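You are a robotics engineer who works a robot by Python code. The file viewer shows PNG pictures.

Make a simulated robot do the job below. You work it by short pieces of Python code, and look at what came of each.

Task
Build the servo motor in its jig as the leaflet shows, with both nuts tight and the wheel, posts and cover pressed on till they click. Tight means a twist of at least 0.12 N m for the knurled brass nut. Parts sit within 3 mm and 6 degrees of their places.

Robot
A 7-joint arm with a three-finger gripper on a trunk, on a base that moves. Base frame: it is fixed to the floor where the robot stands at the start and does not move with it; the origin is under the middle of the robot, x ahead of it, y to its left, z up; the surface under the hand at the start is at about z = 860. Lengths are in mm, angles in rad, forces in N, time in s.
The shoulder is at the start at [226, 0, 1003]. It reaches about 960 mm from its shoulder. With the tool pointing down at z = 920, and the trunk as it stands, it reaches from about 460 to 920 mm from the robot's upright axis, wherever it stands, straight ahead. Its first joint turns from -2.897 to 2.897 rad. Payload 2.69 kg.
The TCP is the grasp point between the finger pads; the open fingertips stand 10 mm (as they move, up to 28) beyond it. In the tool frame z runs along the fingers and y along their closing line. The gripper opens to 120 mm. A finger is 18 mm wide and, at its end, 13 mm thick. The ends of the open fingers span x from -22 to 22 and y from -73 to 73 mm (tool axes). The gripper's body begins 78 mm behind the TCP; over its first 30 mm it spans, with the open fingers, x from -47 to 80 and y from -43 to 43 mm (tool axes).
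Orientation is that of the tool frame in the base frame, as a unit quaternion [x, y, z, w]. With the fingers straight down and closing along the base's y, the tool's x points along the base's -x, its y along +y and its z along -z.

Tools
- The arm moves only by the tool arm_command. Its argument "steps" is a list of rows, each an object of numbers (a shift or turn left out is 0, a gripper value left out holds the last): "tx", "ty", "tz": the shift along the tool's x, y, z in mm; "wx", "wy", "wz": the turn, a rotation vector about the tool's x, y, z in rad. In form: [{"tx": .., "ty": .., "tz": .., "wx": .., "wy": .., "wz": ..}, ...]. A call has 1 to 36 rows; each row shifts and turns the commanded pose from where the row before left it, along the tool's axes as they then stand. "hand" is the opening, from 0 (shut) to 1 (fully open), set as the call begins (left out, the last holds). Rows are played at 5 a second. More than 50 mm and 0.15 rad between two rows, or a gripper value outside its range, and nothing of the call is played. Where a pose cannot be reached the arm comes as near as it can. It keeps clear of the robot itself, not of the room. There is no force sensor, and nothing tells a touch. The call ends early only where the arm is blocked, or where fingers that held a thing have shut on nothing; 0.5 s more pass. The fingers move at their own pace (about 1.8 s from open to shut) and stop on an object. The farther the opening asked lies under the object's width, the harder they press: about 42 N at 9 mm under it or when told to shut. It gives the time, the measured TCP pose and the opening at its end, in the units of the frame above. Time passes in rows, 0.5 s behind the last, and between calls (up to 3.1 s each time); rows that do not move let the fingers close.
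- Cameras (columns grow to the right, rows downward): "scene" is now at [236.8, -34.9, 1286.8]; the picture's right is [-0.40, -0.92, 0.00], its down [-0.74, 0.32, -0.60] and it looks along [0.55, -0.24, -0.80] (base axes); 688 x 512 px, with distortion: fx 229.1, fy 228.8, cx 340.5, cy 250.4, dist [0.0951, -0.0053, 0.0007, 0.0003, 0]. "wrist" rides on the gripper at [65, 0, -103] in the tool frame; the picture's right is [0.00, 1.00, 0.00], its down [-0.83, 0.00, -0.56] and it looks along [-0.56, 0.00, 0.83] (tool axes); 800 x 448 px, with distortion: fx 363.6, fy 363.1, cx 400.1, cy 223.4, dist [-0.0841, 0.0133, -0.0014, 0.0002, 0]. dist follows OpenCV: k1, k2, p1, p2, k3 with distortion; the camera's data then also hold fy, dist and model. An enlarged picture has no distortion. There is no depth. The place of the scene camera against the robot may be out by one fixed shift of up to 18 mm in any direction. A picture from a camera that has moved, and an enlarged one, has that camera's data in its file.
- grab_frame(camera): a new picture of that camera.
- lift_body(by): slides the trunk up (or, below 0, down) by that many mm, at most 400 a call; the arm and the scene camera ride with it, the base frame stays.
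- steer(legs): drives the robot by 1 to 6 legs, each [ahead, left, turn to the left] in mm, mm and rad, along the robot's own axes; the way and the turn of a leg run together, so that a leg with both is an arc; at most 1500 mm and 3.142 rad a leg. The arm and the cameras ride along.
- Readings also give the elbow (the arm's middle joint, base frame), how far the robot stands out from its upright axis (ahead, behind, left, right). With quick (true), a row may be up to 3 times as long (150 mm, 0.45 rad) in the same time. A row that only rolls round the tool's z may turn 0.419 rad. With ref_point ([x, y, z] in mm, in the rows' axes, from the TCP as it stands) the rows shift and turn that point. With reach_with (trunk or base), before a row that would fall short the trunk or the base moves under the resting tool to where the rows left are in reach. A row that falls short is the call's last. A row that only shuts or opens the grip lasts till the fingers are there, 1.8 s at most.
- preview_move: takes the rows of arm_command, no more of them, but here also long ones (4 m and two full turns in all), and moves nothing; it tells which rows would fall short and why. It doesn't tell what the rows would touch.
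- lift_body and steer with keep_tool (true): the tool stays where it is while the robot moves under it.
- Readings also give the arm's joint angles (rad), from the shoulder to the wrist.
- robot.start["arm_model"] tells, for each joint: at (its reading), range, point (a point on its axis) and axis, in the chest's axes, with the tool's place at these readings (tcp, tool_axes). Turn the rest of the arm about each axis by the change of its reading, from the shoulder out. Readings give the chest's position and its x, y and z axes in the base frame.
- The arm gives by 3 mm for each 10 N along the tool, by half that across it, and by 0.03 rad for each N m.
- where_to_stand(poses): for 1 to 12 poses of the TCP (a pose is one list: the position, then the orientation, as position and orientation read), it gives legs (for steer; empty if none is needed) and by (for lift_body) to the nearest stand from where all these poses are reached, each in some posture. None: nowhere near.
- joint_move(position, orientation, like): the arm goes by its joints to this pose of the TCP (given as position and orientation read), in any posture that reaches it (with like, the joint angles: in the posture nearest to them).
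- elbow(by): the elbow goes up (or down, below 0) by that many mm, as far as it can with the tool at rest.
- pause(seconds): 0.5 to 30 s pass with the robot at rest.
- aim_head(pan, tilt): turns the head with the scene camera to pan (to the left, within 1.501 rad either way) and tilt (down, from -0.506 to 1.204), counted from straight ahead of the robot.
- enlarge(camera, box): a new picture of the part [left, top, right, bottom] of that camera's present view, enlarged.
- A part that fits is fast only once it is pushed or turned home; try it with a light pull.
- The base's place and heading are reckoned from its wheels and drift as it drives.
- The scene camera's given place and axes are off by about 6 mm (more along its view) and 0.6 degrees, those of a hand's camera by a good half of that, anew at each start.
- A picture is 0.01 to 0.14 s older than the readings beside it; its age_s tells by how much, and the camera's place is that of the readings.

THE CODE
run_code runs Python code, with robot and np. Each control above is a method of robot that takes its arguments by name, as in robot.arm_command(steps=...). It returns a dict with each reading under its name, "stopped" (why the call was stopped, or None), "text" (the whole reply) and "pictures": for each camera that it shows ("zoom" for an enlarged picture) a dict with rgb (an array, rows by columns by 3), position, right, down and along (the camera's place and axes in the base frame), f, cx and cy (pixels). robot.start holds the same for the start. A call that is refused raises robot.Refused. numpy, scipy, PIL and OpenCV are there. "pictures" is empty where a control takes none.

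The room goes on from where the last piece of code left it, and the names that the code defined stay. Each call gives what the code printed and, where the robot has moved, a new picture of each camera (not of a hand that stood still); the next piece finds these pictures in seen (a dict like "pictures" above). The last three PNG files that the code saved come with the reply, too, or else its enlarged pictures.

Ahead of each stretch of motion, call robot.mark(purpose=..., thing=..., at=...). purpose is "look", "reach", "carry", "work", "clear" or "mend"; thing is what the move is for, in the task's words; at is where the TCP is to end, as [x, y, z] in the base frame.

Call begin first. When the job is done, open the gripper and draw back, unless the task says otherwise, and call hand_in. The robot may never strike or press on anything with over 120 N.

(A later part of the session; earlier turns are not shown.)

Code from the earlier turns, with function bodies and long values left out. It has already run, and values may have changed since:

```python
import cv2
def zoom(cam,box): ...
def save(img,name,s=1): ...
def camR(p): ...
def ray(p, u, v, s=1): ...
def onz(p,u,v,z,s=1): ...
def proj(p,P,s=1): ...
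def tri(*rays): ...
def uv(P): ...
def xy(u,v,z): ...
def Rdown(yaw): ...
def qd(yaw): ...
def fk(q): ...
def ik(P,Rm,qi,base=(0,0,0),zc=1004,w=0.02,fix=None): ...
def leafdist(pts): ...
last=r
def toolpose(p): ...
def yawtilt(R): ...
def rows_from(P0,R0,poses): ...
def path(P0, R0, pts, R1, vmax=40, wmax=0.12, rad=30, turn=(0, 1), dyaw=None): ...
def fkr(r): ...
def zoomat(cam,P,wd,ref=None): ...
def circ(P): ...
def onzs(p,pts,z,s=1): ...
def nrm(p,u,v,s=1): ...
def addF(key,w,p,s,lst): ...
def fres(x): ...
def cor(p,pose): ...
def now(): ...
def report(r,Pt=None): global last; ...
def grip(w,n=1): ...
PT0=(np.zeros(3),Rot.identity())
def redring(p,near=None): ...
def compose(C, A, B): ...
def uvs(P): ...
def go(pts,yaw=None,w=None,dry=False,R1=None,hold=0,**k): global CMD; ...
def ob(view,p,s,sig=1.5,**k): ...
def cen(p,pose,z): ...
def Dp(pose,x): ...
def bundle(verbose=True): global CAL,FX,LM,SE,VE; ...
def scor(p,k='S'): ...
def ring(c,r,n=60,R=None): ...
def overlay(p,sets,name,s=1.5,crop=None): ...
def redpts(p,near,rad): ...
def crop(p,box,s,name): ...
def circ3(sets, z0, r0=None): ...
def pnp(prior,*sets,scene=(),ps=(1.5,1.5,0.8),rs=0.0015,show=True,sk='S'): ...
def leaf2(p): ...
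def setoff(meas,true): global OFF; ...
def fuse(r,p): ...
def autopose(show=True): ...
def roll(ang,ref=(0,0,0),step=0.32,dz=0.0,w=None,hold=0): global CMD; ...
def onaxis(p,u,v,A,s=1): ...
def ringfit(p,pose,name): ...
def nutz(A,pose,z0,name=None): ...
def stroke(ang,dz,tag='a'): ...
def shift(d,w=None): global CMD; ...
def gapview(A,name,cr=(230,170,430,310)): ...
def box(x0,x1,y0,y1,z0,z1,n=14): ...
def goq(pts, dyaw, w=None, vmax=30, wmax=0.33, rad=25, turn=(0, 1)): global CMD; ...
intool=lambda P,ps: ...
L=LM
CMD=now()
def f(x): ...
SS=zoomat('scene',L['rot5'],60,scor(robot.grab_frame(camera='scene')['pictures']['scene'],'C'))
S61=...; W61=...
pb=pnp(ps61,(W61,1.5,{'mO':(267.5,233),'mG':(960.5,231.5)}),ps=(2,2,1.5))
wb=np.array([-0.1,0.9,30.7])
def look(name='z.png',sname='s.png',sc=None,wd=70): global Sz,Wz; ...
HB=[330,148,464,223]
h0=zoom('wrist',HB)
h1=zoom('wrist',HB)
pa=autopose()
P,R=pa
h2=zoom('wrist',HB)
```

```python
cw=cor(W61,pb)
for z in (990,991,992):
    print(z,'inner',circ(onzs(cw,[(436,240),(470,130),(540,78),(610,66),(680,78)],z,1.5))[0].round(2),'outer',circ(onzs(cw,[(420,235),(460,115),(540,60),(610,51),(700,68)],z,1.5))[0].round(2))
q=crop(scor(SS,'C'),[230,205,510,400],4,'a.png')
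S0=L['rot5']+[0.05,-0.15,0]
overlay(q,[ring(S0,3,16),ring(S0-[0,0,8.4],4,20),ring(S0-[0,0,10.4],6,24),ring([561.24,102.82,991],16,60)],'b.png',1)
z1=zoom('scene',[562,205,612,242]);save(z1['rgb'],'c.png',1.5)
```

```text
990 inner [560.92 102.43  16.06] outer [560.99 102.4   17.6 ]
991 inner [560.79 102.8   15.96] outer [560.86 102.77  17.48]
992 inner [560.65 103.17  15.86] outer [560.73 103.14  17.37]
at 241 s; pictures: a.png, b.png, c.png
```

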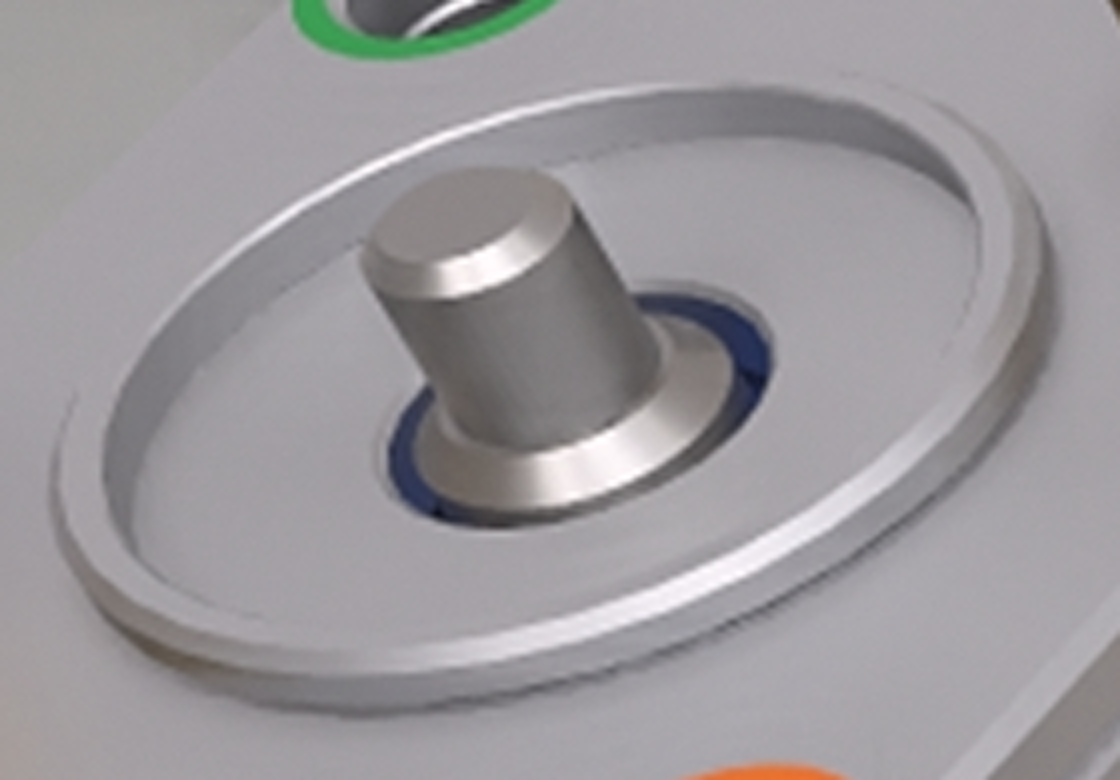

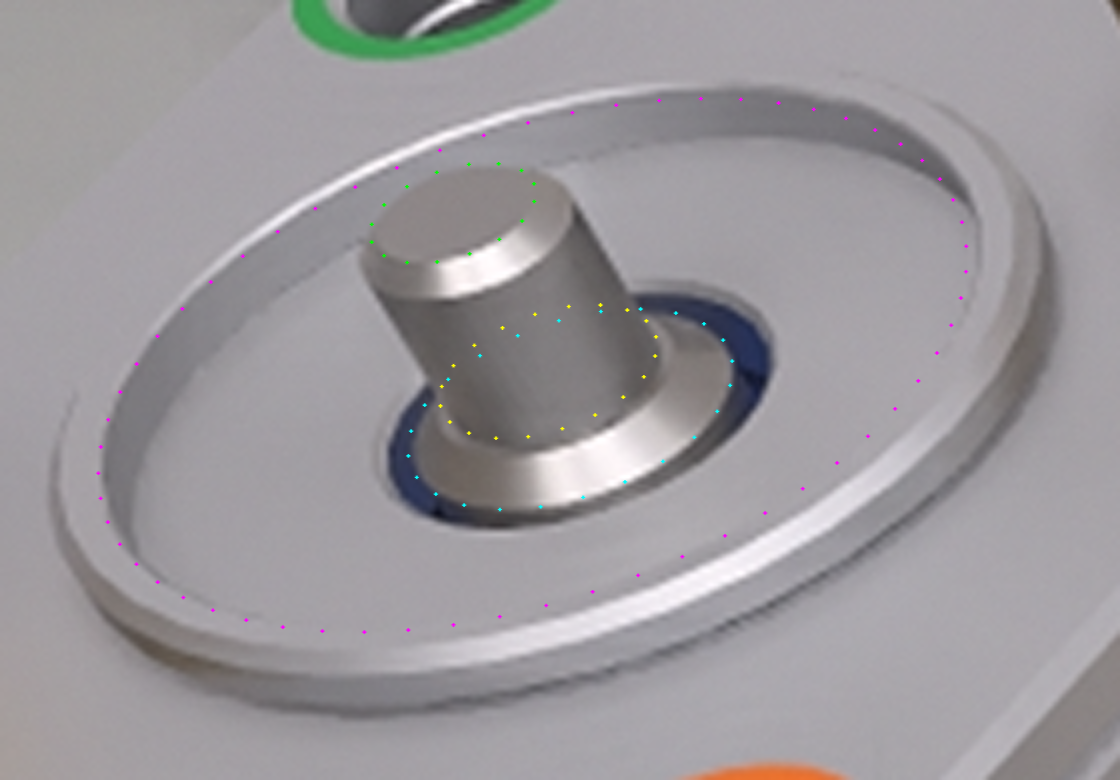

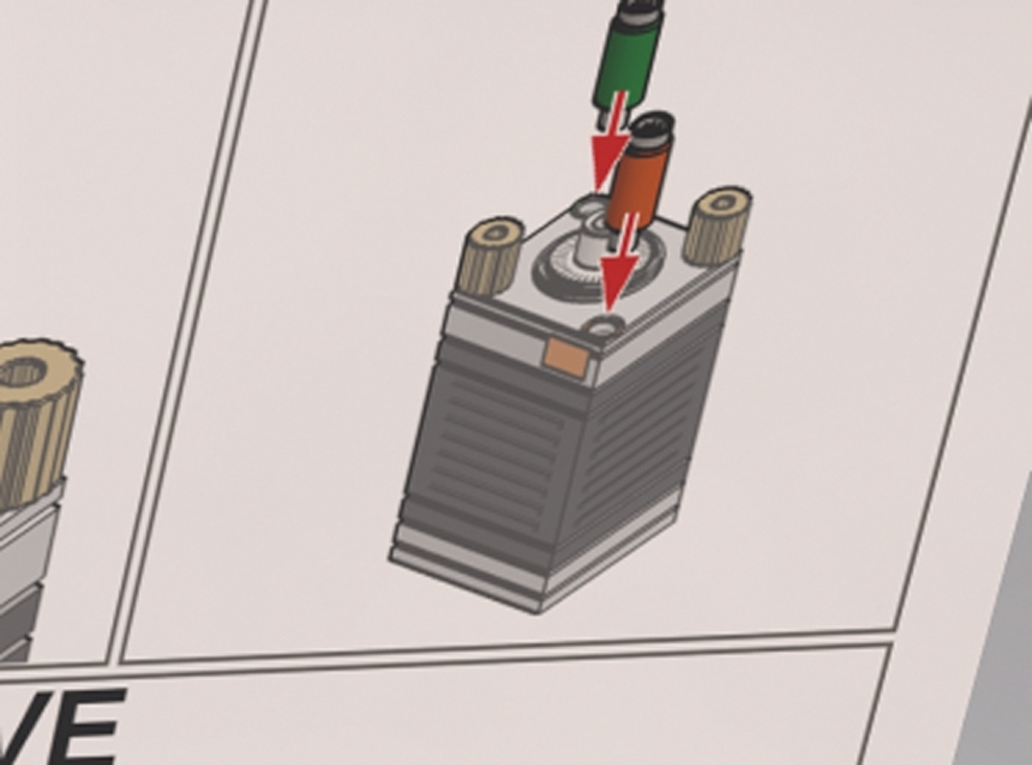

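```python
CC=np.array([561.1,102.82,988.5])
P,R=pa;e=(CC-(P+R.apply(wb)));e[2]=0;print('to centre',e)
robot.mark(purpose='mend',thing='encoder wheel',at=[560.3,102.5,1021.0])
c0=CMD[0].copy()
go(c0+[0,0,9.5]+0.3*e,vmax=6)
pa=autopose();P,R=pa;print('bore - centre',(P+R.apply(wb)-CC).round(2))
look()
```

```text
to centre [ 0.986 -0.42   0.   ]
# 129 t 242.1 stopped None | P [ 559.12  104.36 1035.17] uv [ 471.8  317.6 1035.2] yaw/tilt [-1.239  0.001  0.004] grip 13.9 | err [-1.14  0.66  2.01]
   fk [ 559.55  111.73 1035.57] [-1.229  0.002  0.004] read-fk [-2.2  0.1 -0.6] cam-fk [-0.3  0.9 -0.6] q [-0.026, 2.046, -1.279, 1.665, -1.059, 1.78, -0.59] trunk 32.0
rings [['mO'], ['mG']] pnp [ 558.26  102.96 1034.55] [-1.239  0.001  0.004] res [ 0.6 -0.  -0.6 -0.1]
bore - centre [-1.93  0.45 15.35]
at 242 s; pictures: scene, wrist, z.png, s.png
```

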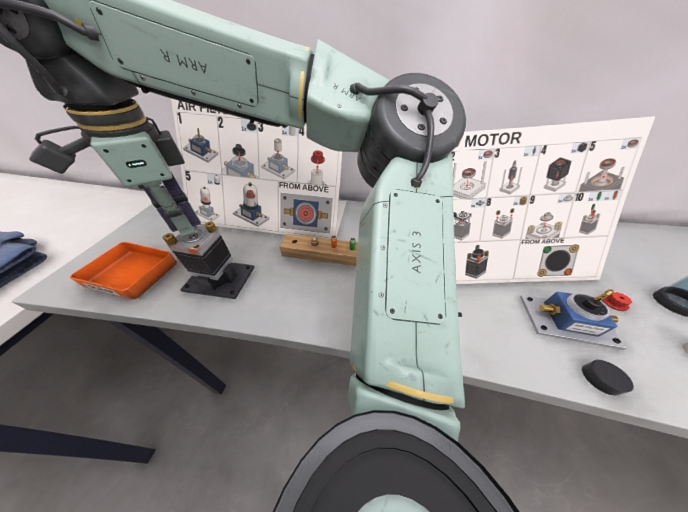

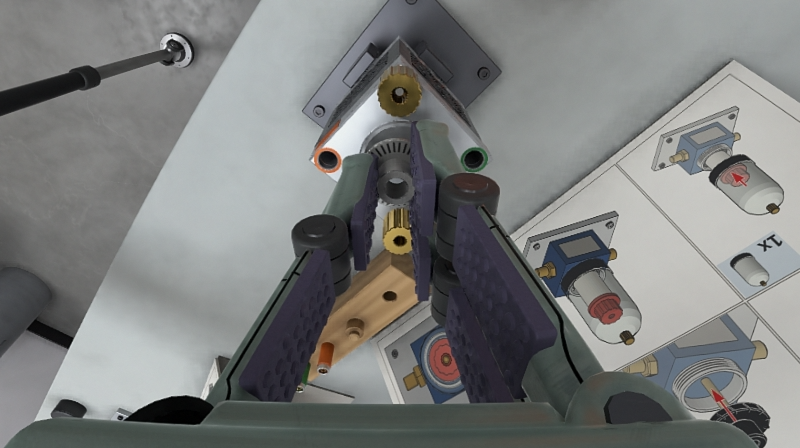

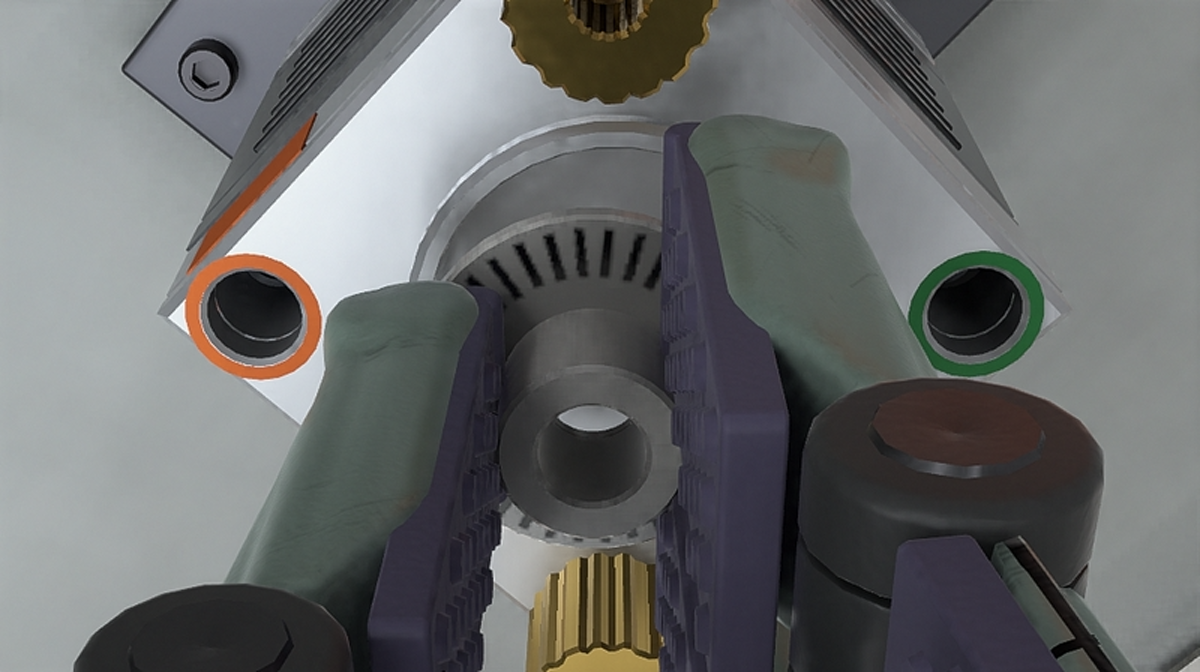

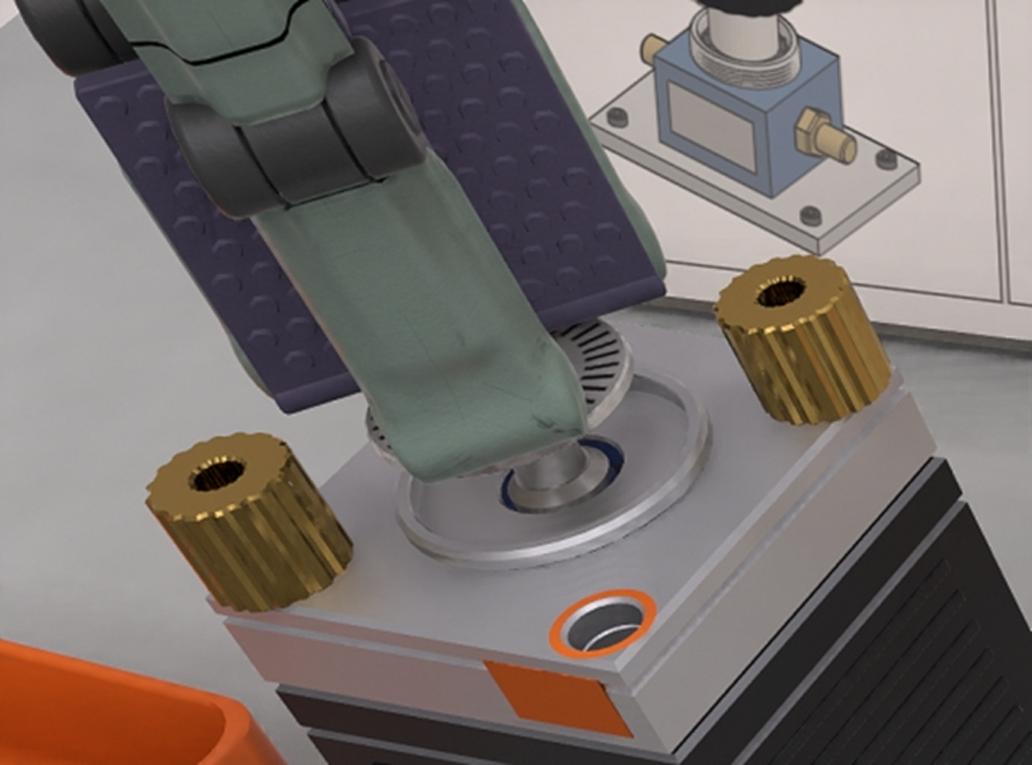

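```python
go([[560.7,103.65,1031],[560.7,103.65,1026.5],[561.5,103.85,1023.5],[561.5,103.85,1018.5]],vmax=3,rad=1)
pa=autopose();P,R=pa;print('bore - centre',(P+R.apply(wb)-CC).round(2))
h3=zoom('wrist',HB)
look()
save(np.hstack([h1['rgb'][:,200:600],h3['rgb'][:,200:600]]),'a.png',1.5)
```

```text
# 130 t 243.8 stopped None | P [ 560.71  103.27 1022.34] uv [ 473.7  317.3 1022.3] yaw/tilt [-1.239  0.     0.004] grip 13.9 | err [-0.79 -0.58  3.84]
   fk [ 560.26  111.28 1022.42] [-1.228 -0.001  0.004] read-fk [-0.4 -1.3  0.1] cam-fk [ 0.5  0.4 -0.3] q [-0.021, 2.028, -1.293, 1.688, -1.073, 1.761, -0.586] trunk 32.0
rings [['mO'], ['mG']] pnp [ 559.58  102.63 1022.07] [-1.238  0.     0.004] res [ 0.2  0.4 -0.3 -0.4]
bore - centre [-0.64  0.13  2.87]
at 244 s; pictures: scene, wrist, z.png, s.png, a.png
```

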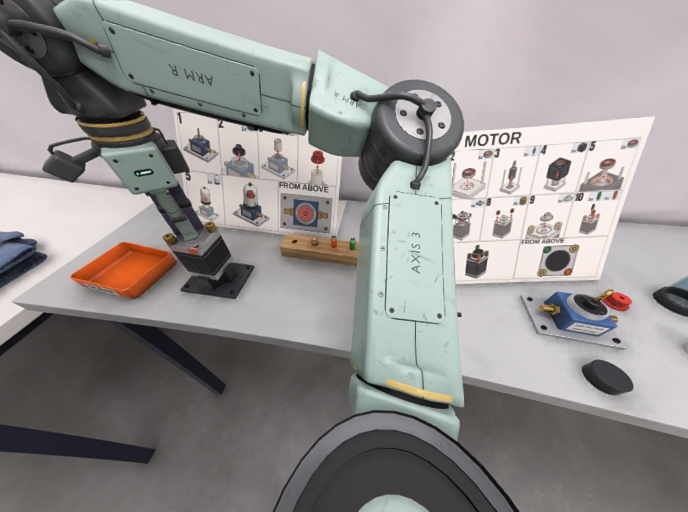

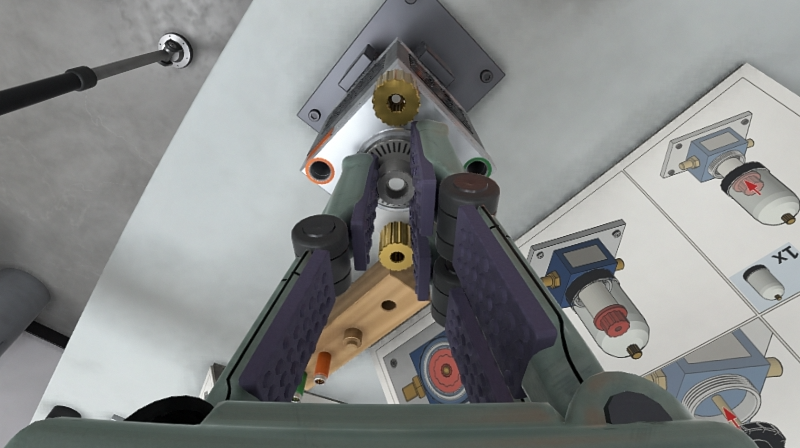

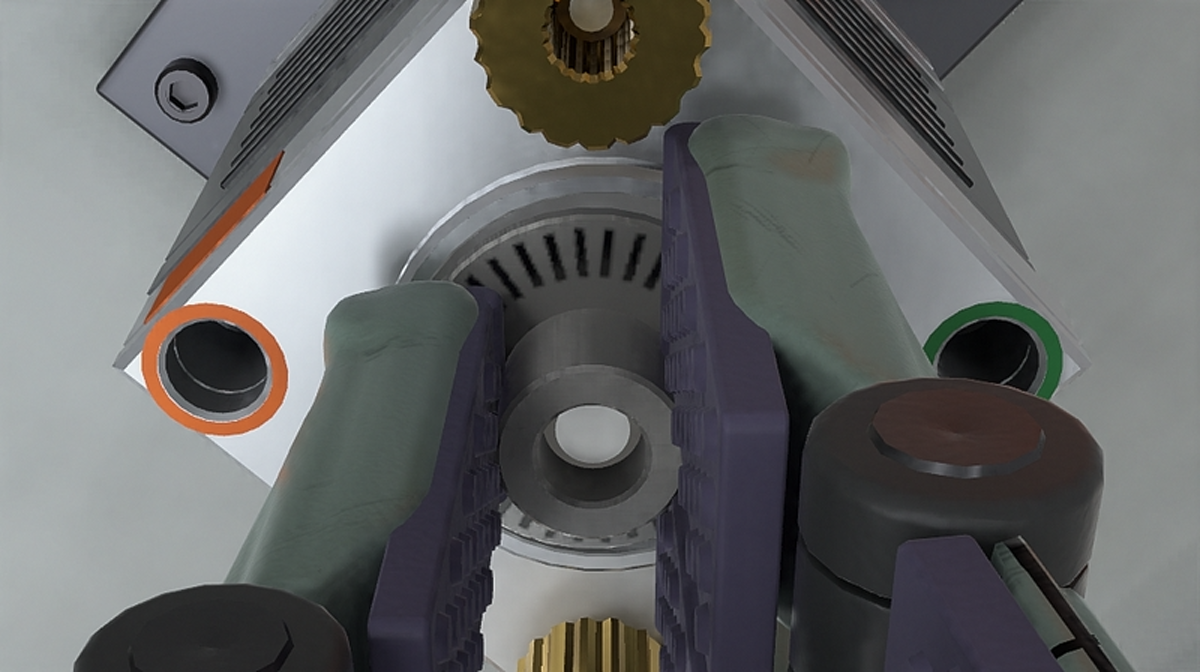

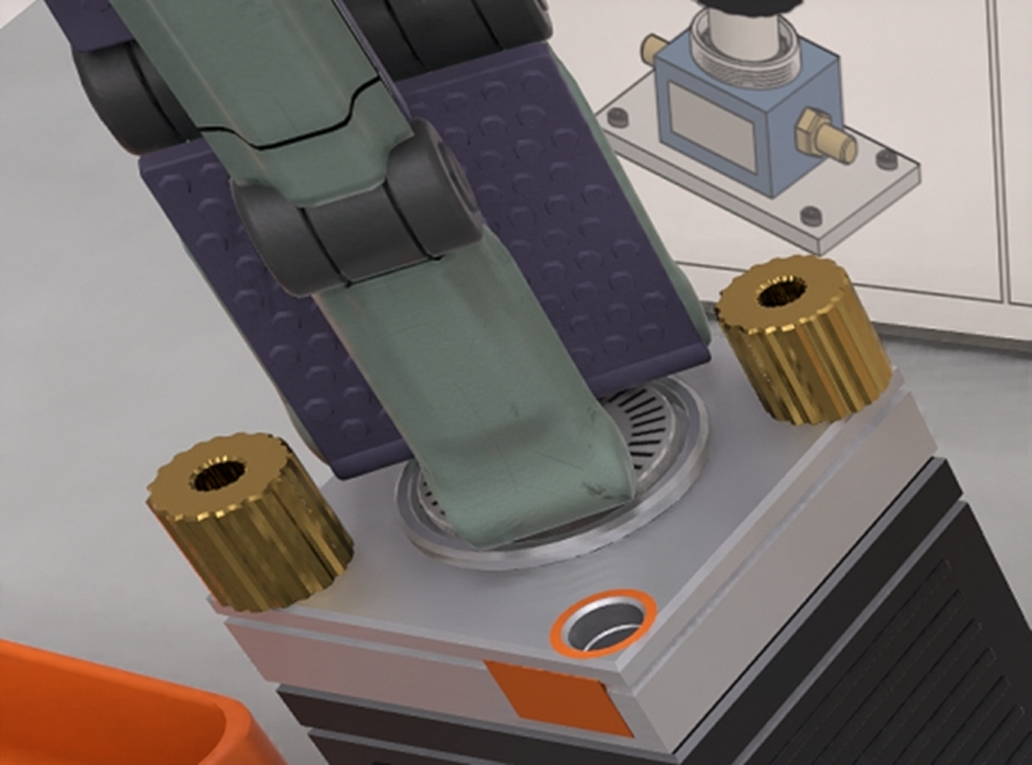

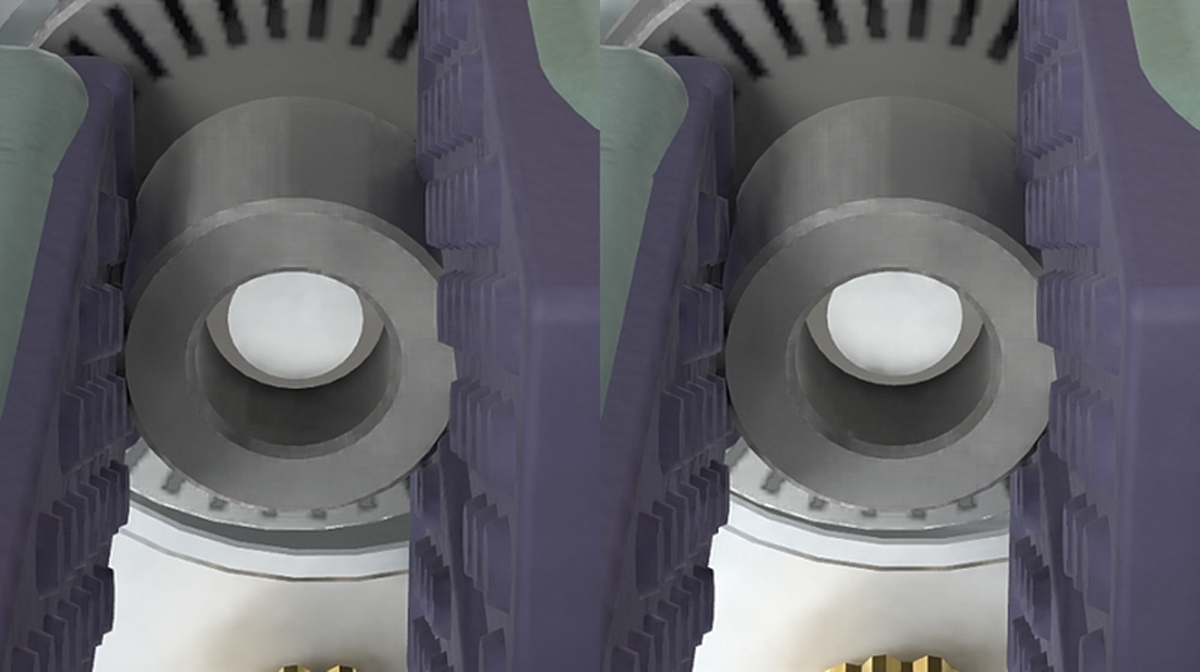

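```python
robot.mark(purpose='work',thing='encoder wheel',at=[560.3,102.5,1020.0])
go([CMD[0]+[0.5,0,-2],CMD[0]+[0.8,-0.1,-11.0]],vmax=3,rad=1)
pa=autopose();P,R=pa;print('bore - centre',(P+R.apply(wb)-CC).round(2))
h4=zoom('wrist',HB)
look()
save(np.hstack([h1['rgb'][:,200:600],h4['rgb'][:,200:600]]),'a.png',1.5)
```

```text
# 131 t 245.2 stopped None | P [ 561.24  104.42 1021.27] uv [ 473.7  318.5 1021.3] yaw/tilt [-1.236  0.004  0.004] grip 13.9 | err [-1.06  0.67 13.77]
   fk [ 560.57  112.5  1021.42] [-1.226  0.004  0.002] read-fk [-0.1  0.   0.6] cam-fk [ 0.8 -1.  -1. ] q [-0.026, 2.026, -1.299, 1.686, -1.08, 1.759, -0.588] trunk 32.0
rings [['mO'], ['mG']] pnp [ 559.43  102.72 1021.58] [-1.237  0.004  0.004] res [-0.3 -0.2  0.2  0.3]
bore - centre [-0.65  0.22  2.38]
at 245 s; pictures: scene, wrist, z.png, s.png, a.png
```

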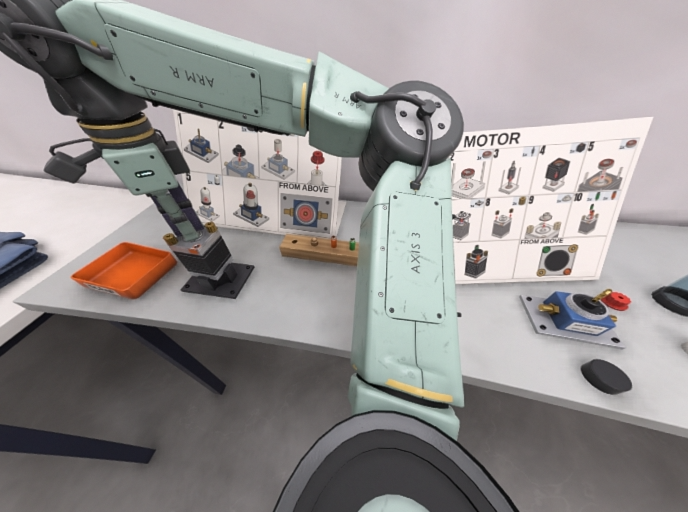

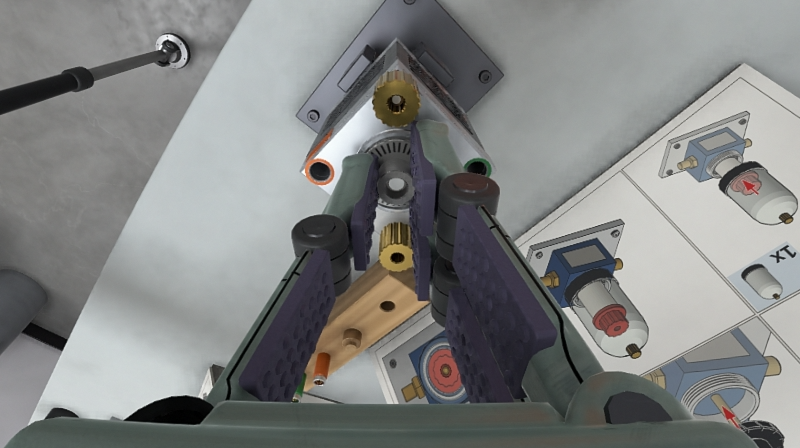

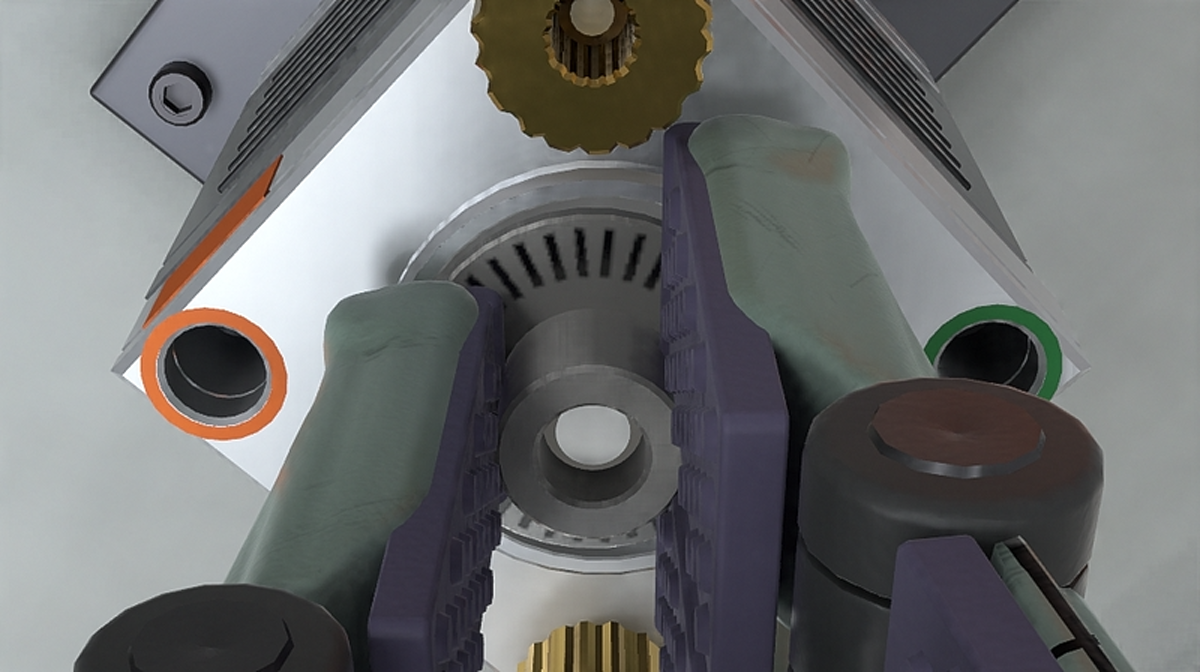

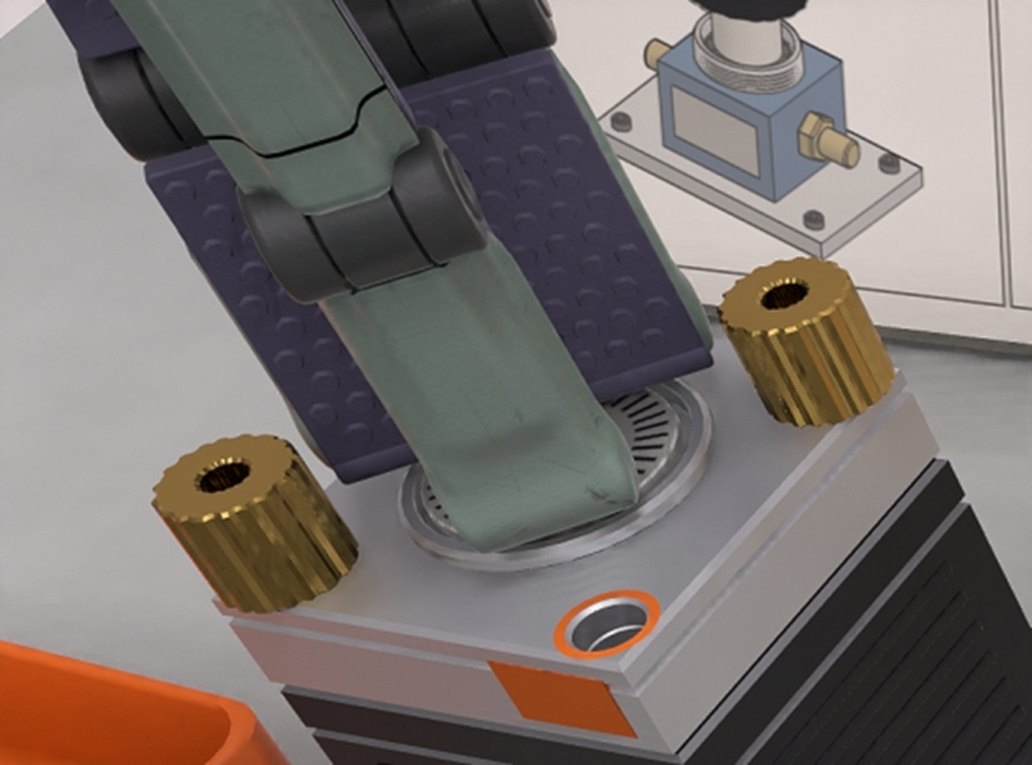

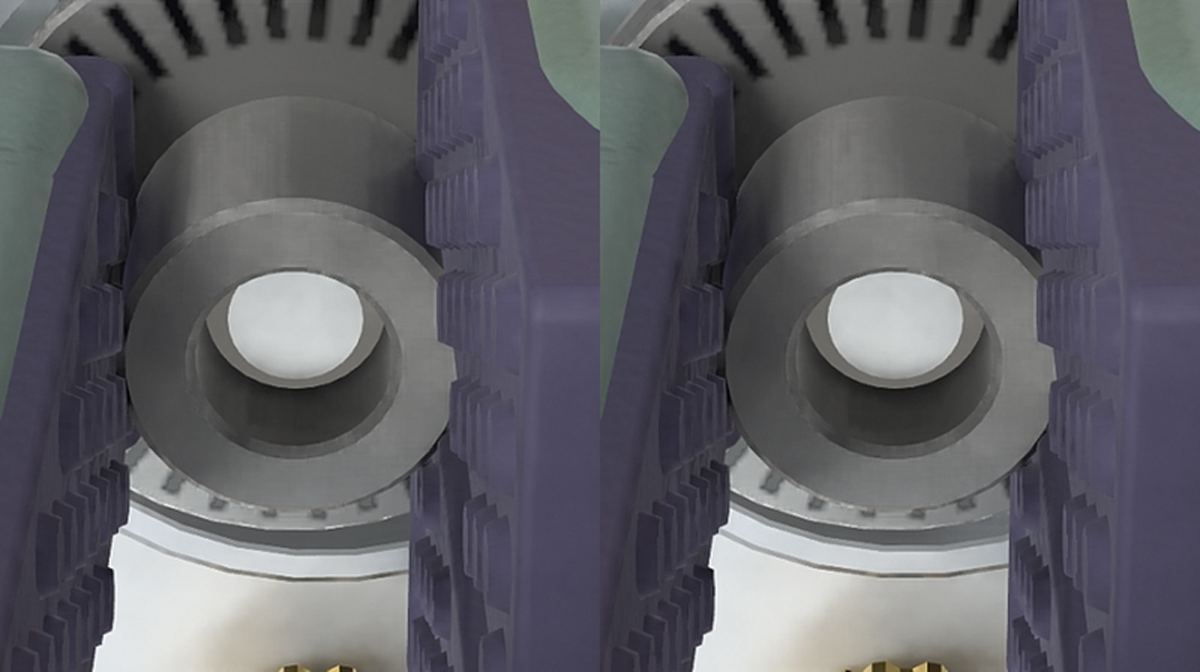

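```python
S131=Sz
t4=crop(cor(h4,PT0),[270,120,530,350],4,'a.png')
t1=crop(cor(W61,PT0),[320,190,470,375],5,'b.png')
def bgshift(a,b,box=(400,5,680,160)):
    g=lambda p:cv2.GaussianBlur(cv2.cvtColor(np.ascontiguousarray(p['rgb']),cv2.COLOR_RGB2GRAY).astype(np.float32),(0,0),1)[box[1]:box[3],box[0]:box[2]]
    M=np.eye(2,3,dtype=np.float32);_,M=cv2.findTransformECC(g(a),g(b),M,cv2.MOTION_TRANSLATION,(3,200,1e-7));return M[:,2].round(2)
print(bgshift(S61,S131,(450,5,680,160)),bgshift(S61,S131,(480,300,680,500)),S61['cx'],S131['cx'],S61['cy'],S131['cy'])
print(S61['position'],S131['position'],S61['along'],S131['along'])
print(last['text'])
```

```text
[2.6  2.98] [2.41 1.25] 1803.0 1803.0 455.1 455.1
[ 179.9  -93.8 1299.8] [ 177.9  -94.4 1300.4] [ 0.68  -0.149 -0.718] [ 0.681 -0.149 -0.717]
clock: 245.2
position: [560.5, 112.5, 1022.0]
orientation: [0.575, 0.818, 0.003, 0.001]
grip_width: 13.9
joint angles: [-0.026, 2.026, -1.299, 1.686, -1.08, 1.759, -0.588]
elbow: [446.4, -219.0, 1175.1]
joints allow a turn about the tool's z of: [3.665, -2.443]
trunk travel left (down, up): [-581.0, 32.0]
robot x, y, heading: [-51.9, 0.8, -0.498]
stands out: [614.0, 306.0, 455.0, 306.0]
chest position: [57.5, -58.7, 1004.6]
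chest axes: [[0.8797, -0.4755, 0.0015], [0.4755, 0.8797, 0.0014], [-0.002, -0.0005, 1.0]]
head pan, tilt: [0.279, 0.801]
at 245 s; pictures: a.png, b.png
```

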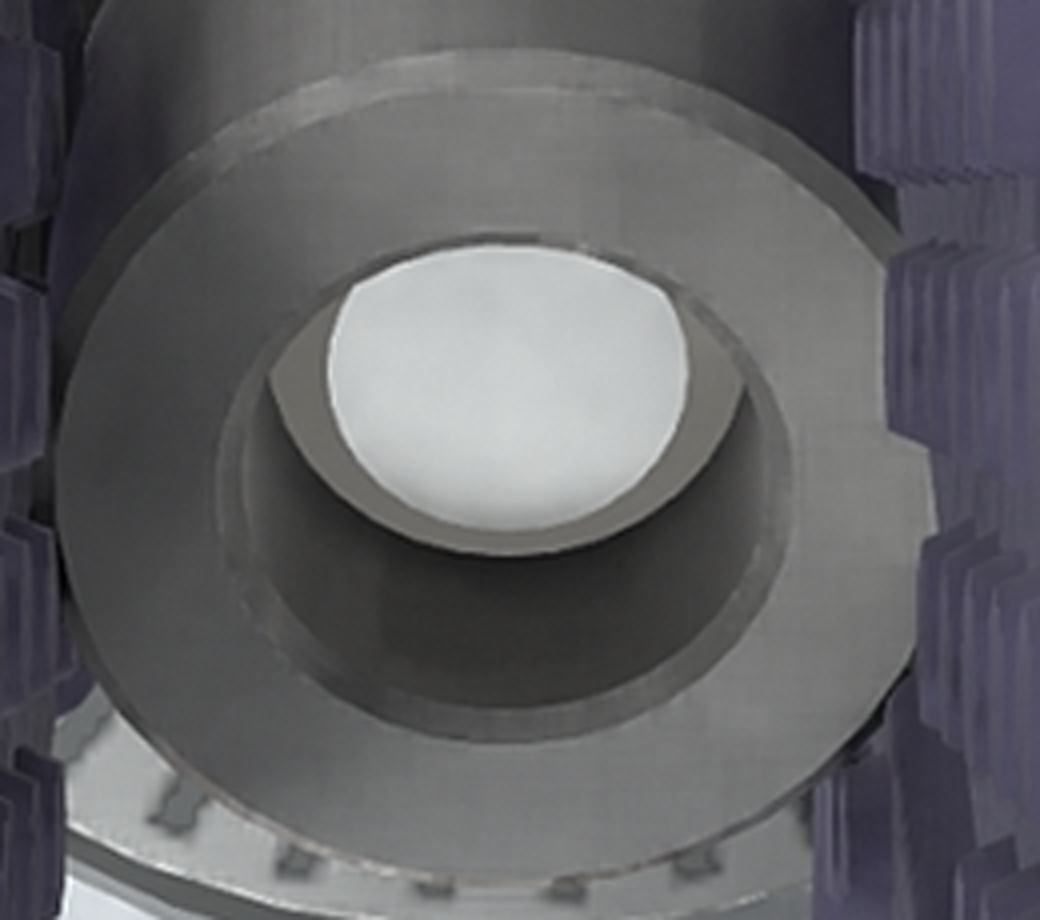

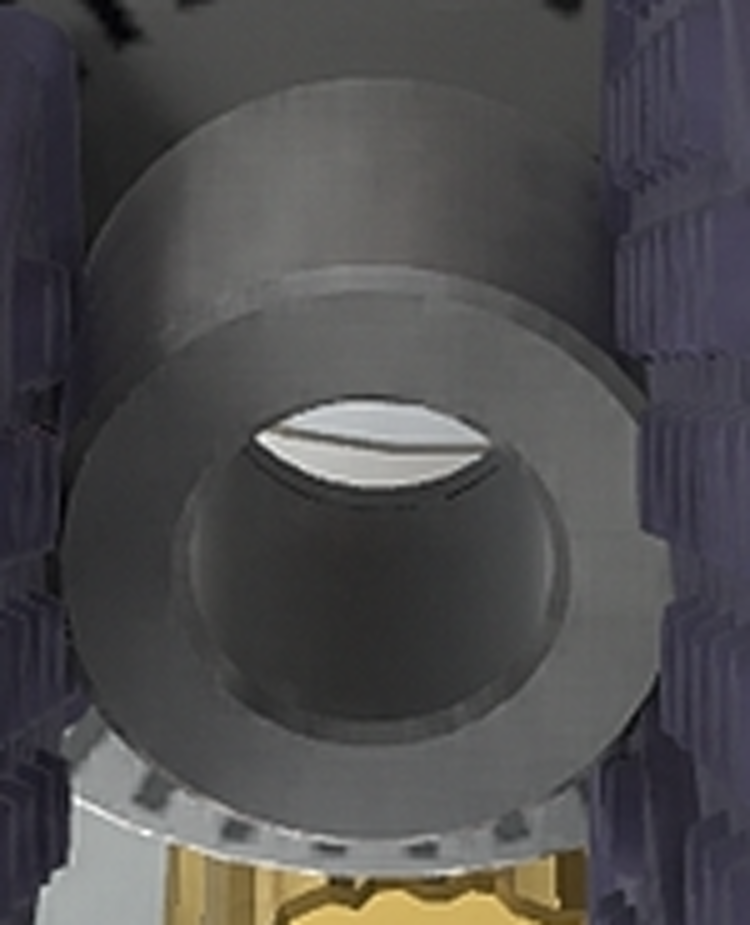

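```python
zt=17.5
ch=circ(onzs(t4,[(216,480),(793,480),(505,233),(500,744),(298,660),(705,668)],zt))[0];print('hub top hole',ch)
ci=circ(onzs(t4,[(243,480),(767,480),(505,245),(500,708)],zt+0.4))[0];print('bore',ci)
for z in (21,22,23): print(z,'shaft top',circ(onzs(t4,[(329,365),(688,365),(505,528),(375,477),(638,480),(352,288),(668,293)],z))[0].round(2))
for z in (22,23,24): print(z,'shaft edge',circ(onzs(t4,[(270,378),(745,385),(505,556),(365,510),(645,513)],z))[0].round(2))
print('t1 hub top',circ(onzs(t1,[(172,565),(571,565),(372,394),(370,745)],zt))[0])
for z in (28,29,30,31): print(z,'bore bottom',onz(t1,372,489,z).round(2),'joint',onz(t1,372,508,z).round(2),'hub foot',onz(t1,380,78,z).round(2))
print('hub outer',onz(t1,378,265,zt+0.4))
# stub length from the scene picture
A=onz(q,456,215,999.4);print(A)
for z in (990,990.5,991): print(z,circ(onzs(q,[(447,420),(480,443),(520,448),(570,438),(620,412),(655,378),(662,350)],z))[0].round(2))
print(circ(onzs(q,[(372,240),(400,258),(450,260),(510,237),(540,195),(520,172),(470,168),(410,190)],999.4))[0].round(2))
```

```text
hub top hole [-0.156  0.923  4.526]
bore [-0.171  0.925  4.131]
21 shaft top [0.16 0.95 2.89]
22 shaft top [-0.37  0.94  2.91]
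23 shaft top [-0.9   0.94  2.94]
22 shaft edge [0.16 0.93 3.91]
23 shaft edge [-0.36  0.92  3.94]
24 shaft edge [-0.88  0.91  3.97]
t1 hub top [-0.154  0.849  4.536]
28 bore bottom [-3.53  0.75 28.  ] joint [-4.06  0.75 28.  ] hub foot [ 7.33  0.99 28.  ]
29 bore bottom [-4.06  0.74 29.  ] joint [-4.59  0.74 29.  ] hub foot [ 6.89  0.98 29.  ]
30 bore bottom [-4.58  0.73 30.  ] joint [-5.12  0.73 30.  ] hub foot [ 6.45  0.97 30.  ]
31 bore bottom [-5.11  0.72 31.  ] joint [-5.65  0.72 31.  ] hub foot [ 6.    0.96 31.  ]
hub outer [ 7.343  1.021 17.9  ]
[560.115 102.041 999.4  ]
990 [560.92 102.52   4.  ]
990.5 [560.27 102.19   4.  ]
991 [559.62 101.85   3.99]
[560.14 101.98   2.93]
at 245 s; pictures: none, as the robot has not moved
```

```python
wb=np.array([-0.15,0.9,29.5])
robot.mark(purpose='work',thing='encoder wheel',at=[560.3,102.5,1022.3])
go([[561.0,103.7,1018.5],[560.9,103.7,1021.3]],vmax=3,rad=1)
pa=autopose();P,R=pa;print('bore - centre',(P+R.apply(wb)-CC).round(2))
h5=zoom('wrist',HB)
look();S132=Sz
print('flex',bgshift(S61,S132,(450,5,680,160)),'motor',bgshift(S61,S132,(480,300,680,500)))
print('shaft shift px',bgshift(h4,h5,(355,225,440,275)),'(first pull',bgshift(h1,h3,(355,225,440,275)),')')
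save(np.hstack([h4['rgb'][:,200:600],h5['rgb'][:,200:600]]),'a.png',1.5)
```

```text
# 132 t 246.6 stopped None | P [ 560.61  103.59 1021.32] uv [ 473.5  317.5 1021.3] yaw/tilt [-1.238  0.     0.003] grip 13.9 | err [-0.29 -0.11  0.02]
   fk [ 559.97  110.5  1020.94] [-1.228 -0.     0.001] read-fk [0.6 1.7 1.2] cam-fk [ 0.   0.7 -0. ] q [-0.023, 2.028, -1.295, 1.686, -1.075, 1.763, -0.586] trunk 32.0
rings [['mO'], ['mG']] pnp [ 559.75  102.81 1021.57] [-1.238  0.     0.003] res [-0.2 -0.1  0.2  0.1]
bore - centre [-0.44  0.23  3.57]
flex [ 0.43 -0.49] motor [ 0.44 -0.76]
shaft shift px [-0.1   0.13] (first pull [-0.51 -2.14] )
at 247 s; pictures: scene, wrist, z.png, s.png, a.png
```

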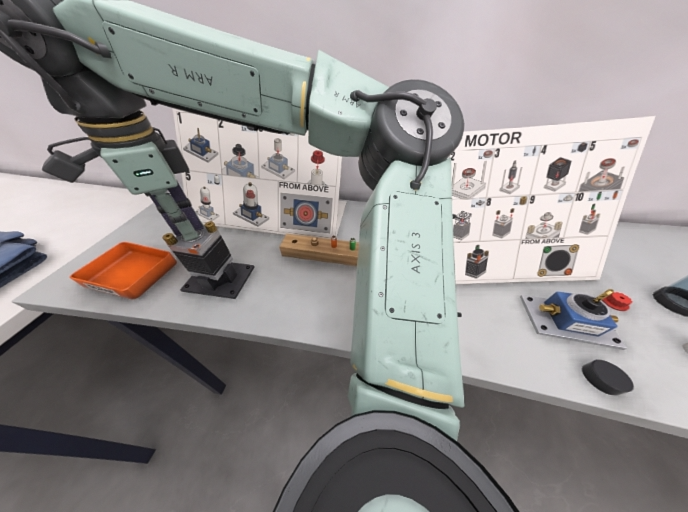

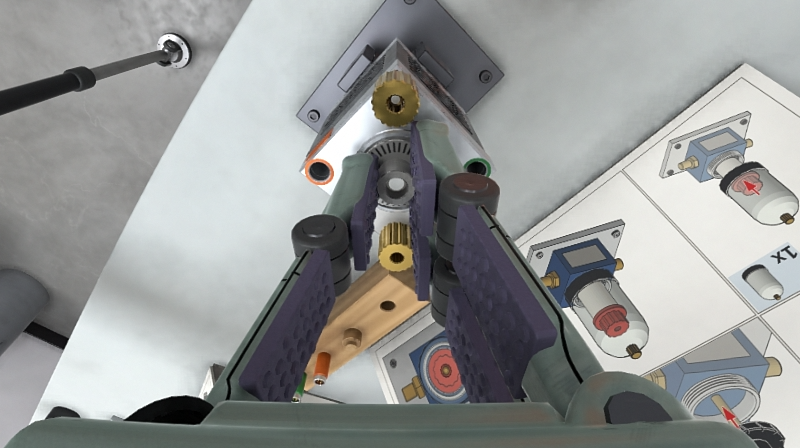

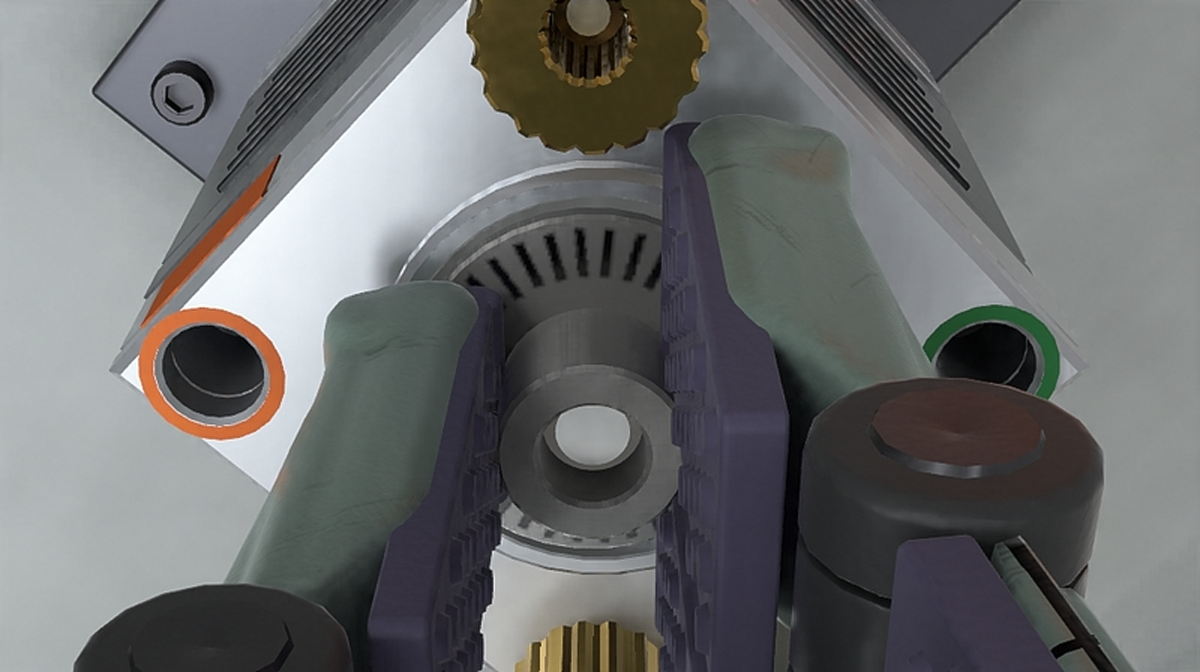

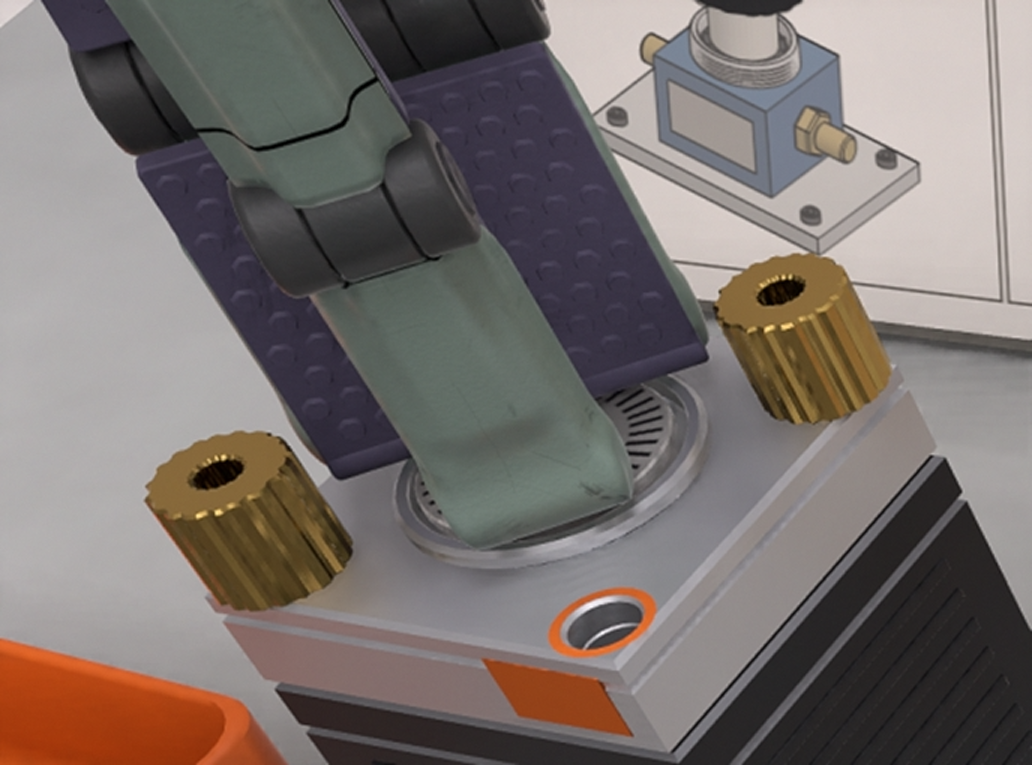

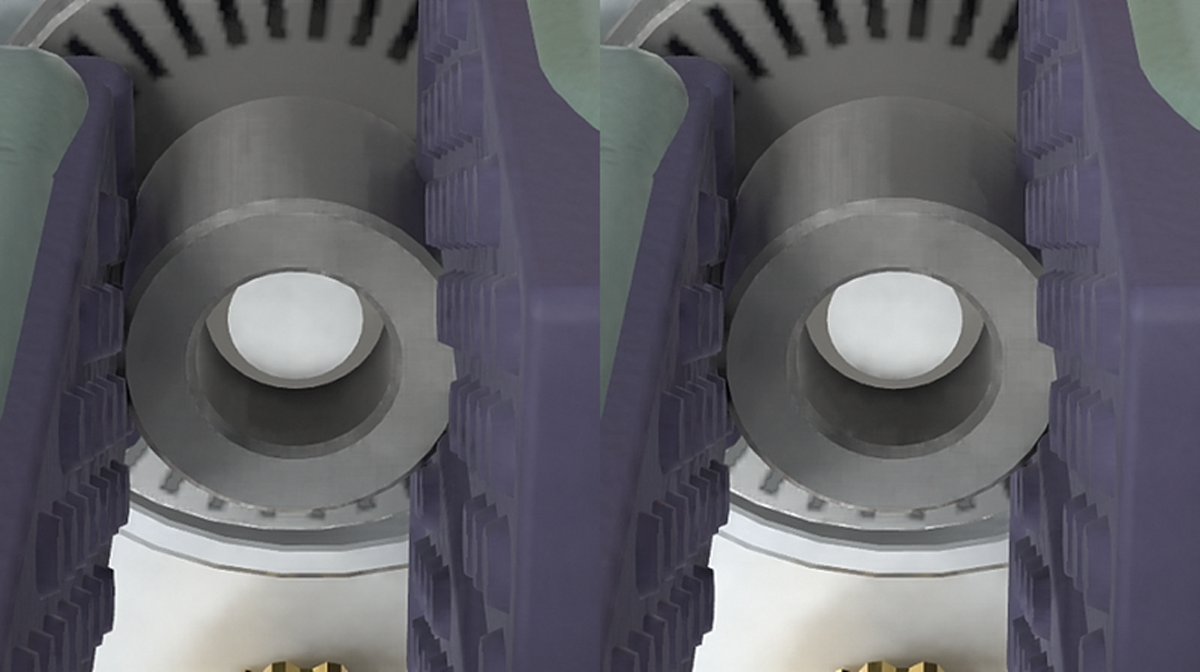

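```python
zs=[zoom('scene',[578,211,606,232]) for i in range(6)]
im=np.mean([z['rgb'].astype(float) for z in zs],0)
im=np.clip(im+1.5*(im-cv2.GaussianBlur(im,(0,0),5)),0,255)
save(im.astype(np.uint8),'a.png',1.7)
Wn=zoom('wrist',[218,75,578,277]);save(Wn['rgb'],'b.png',1.8)
```

```text
at 247 s; pictures: a.png, b.png
```

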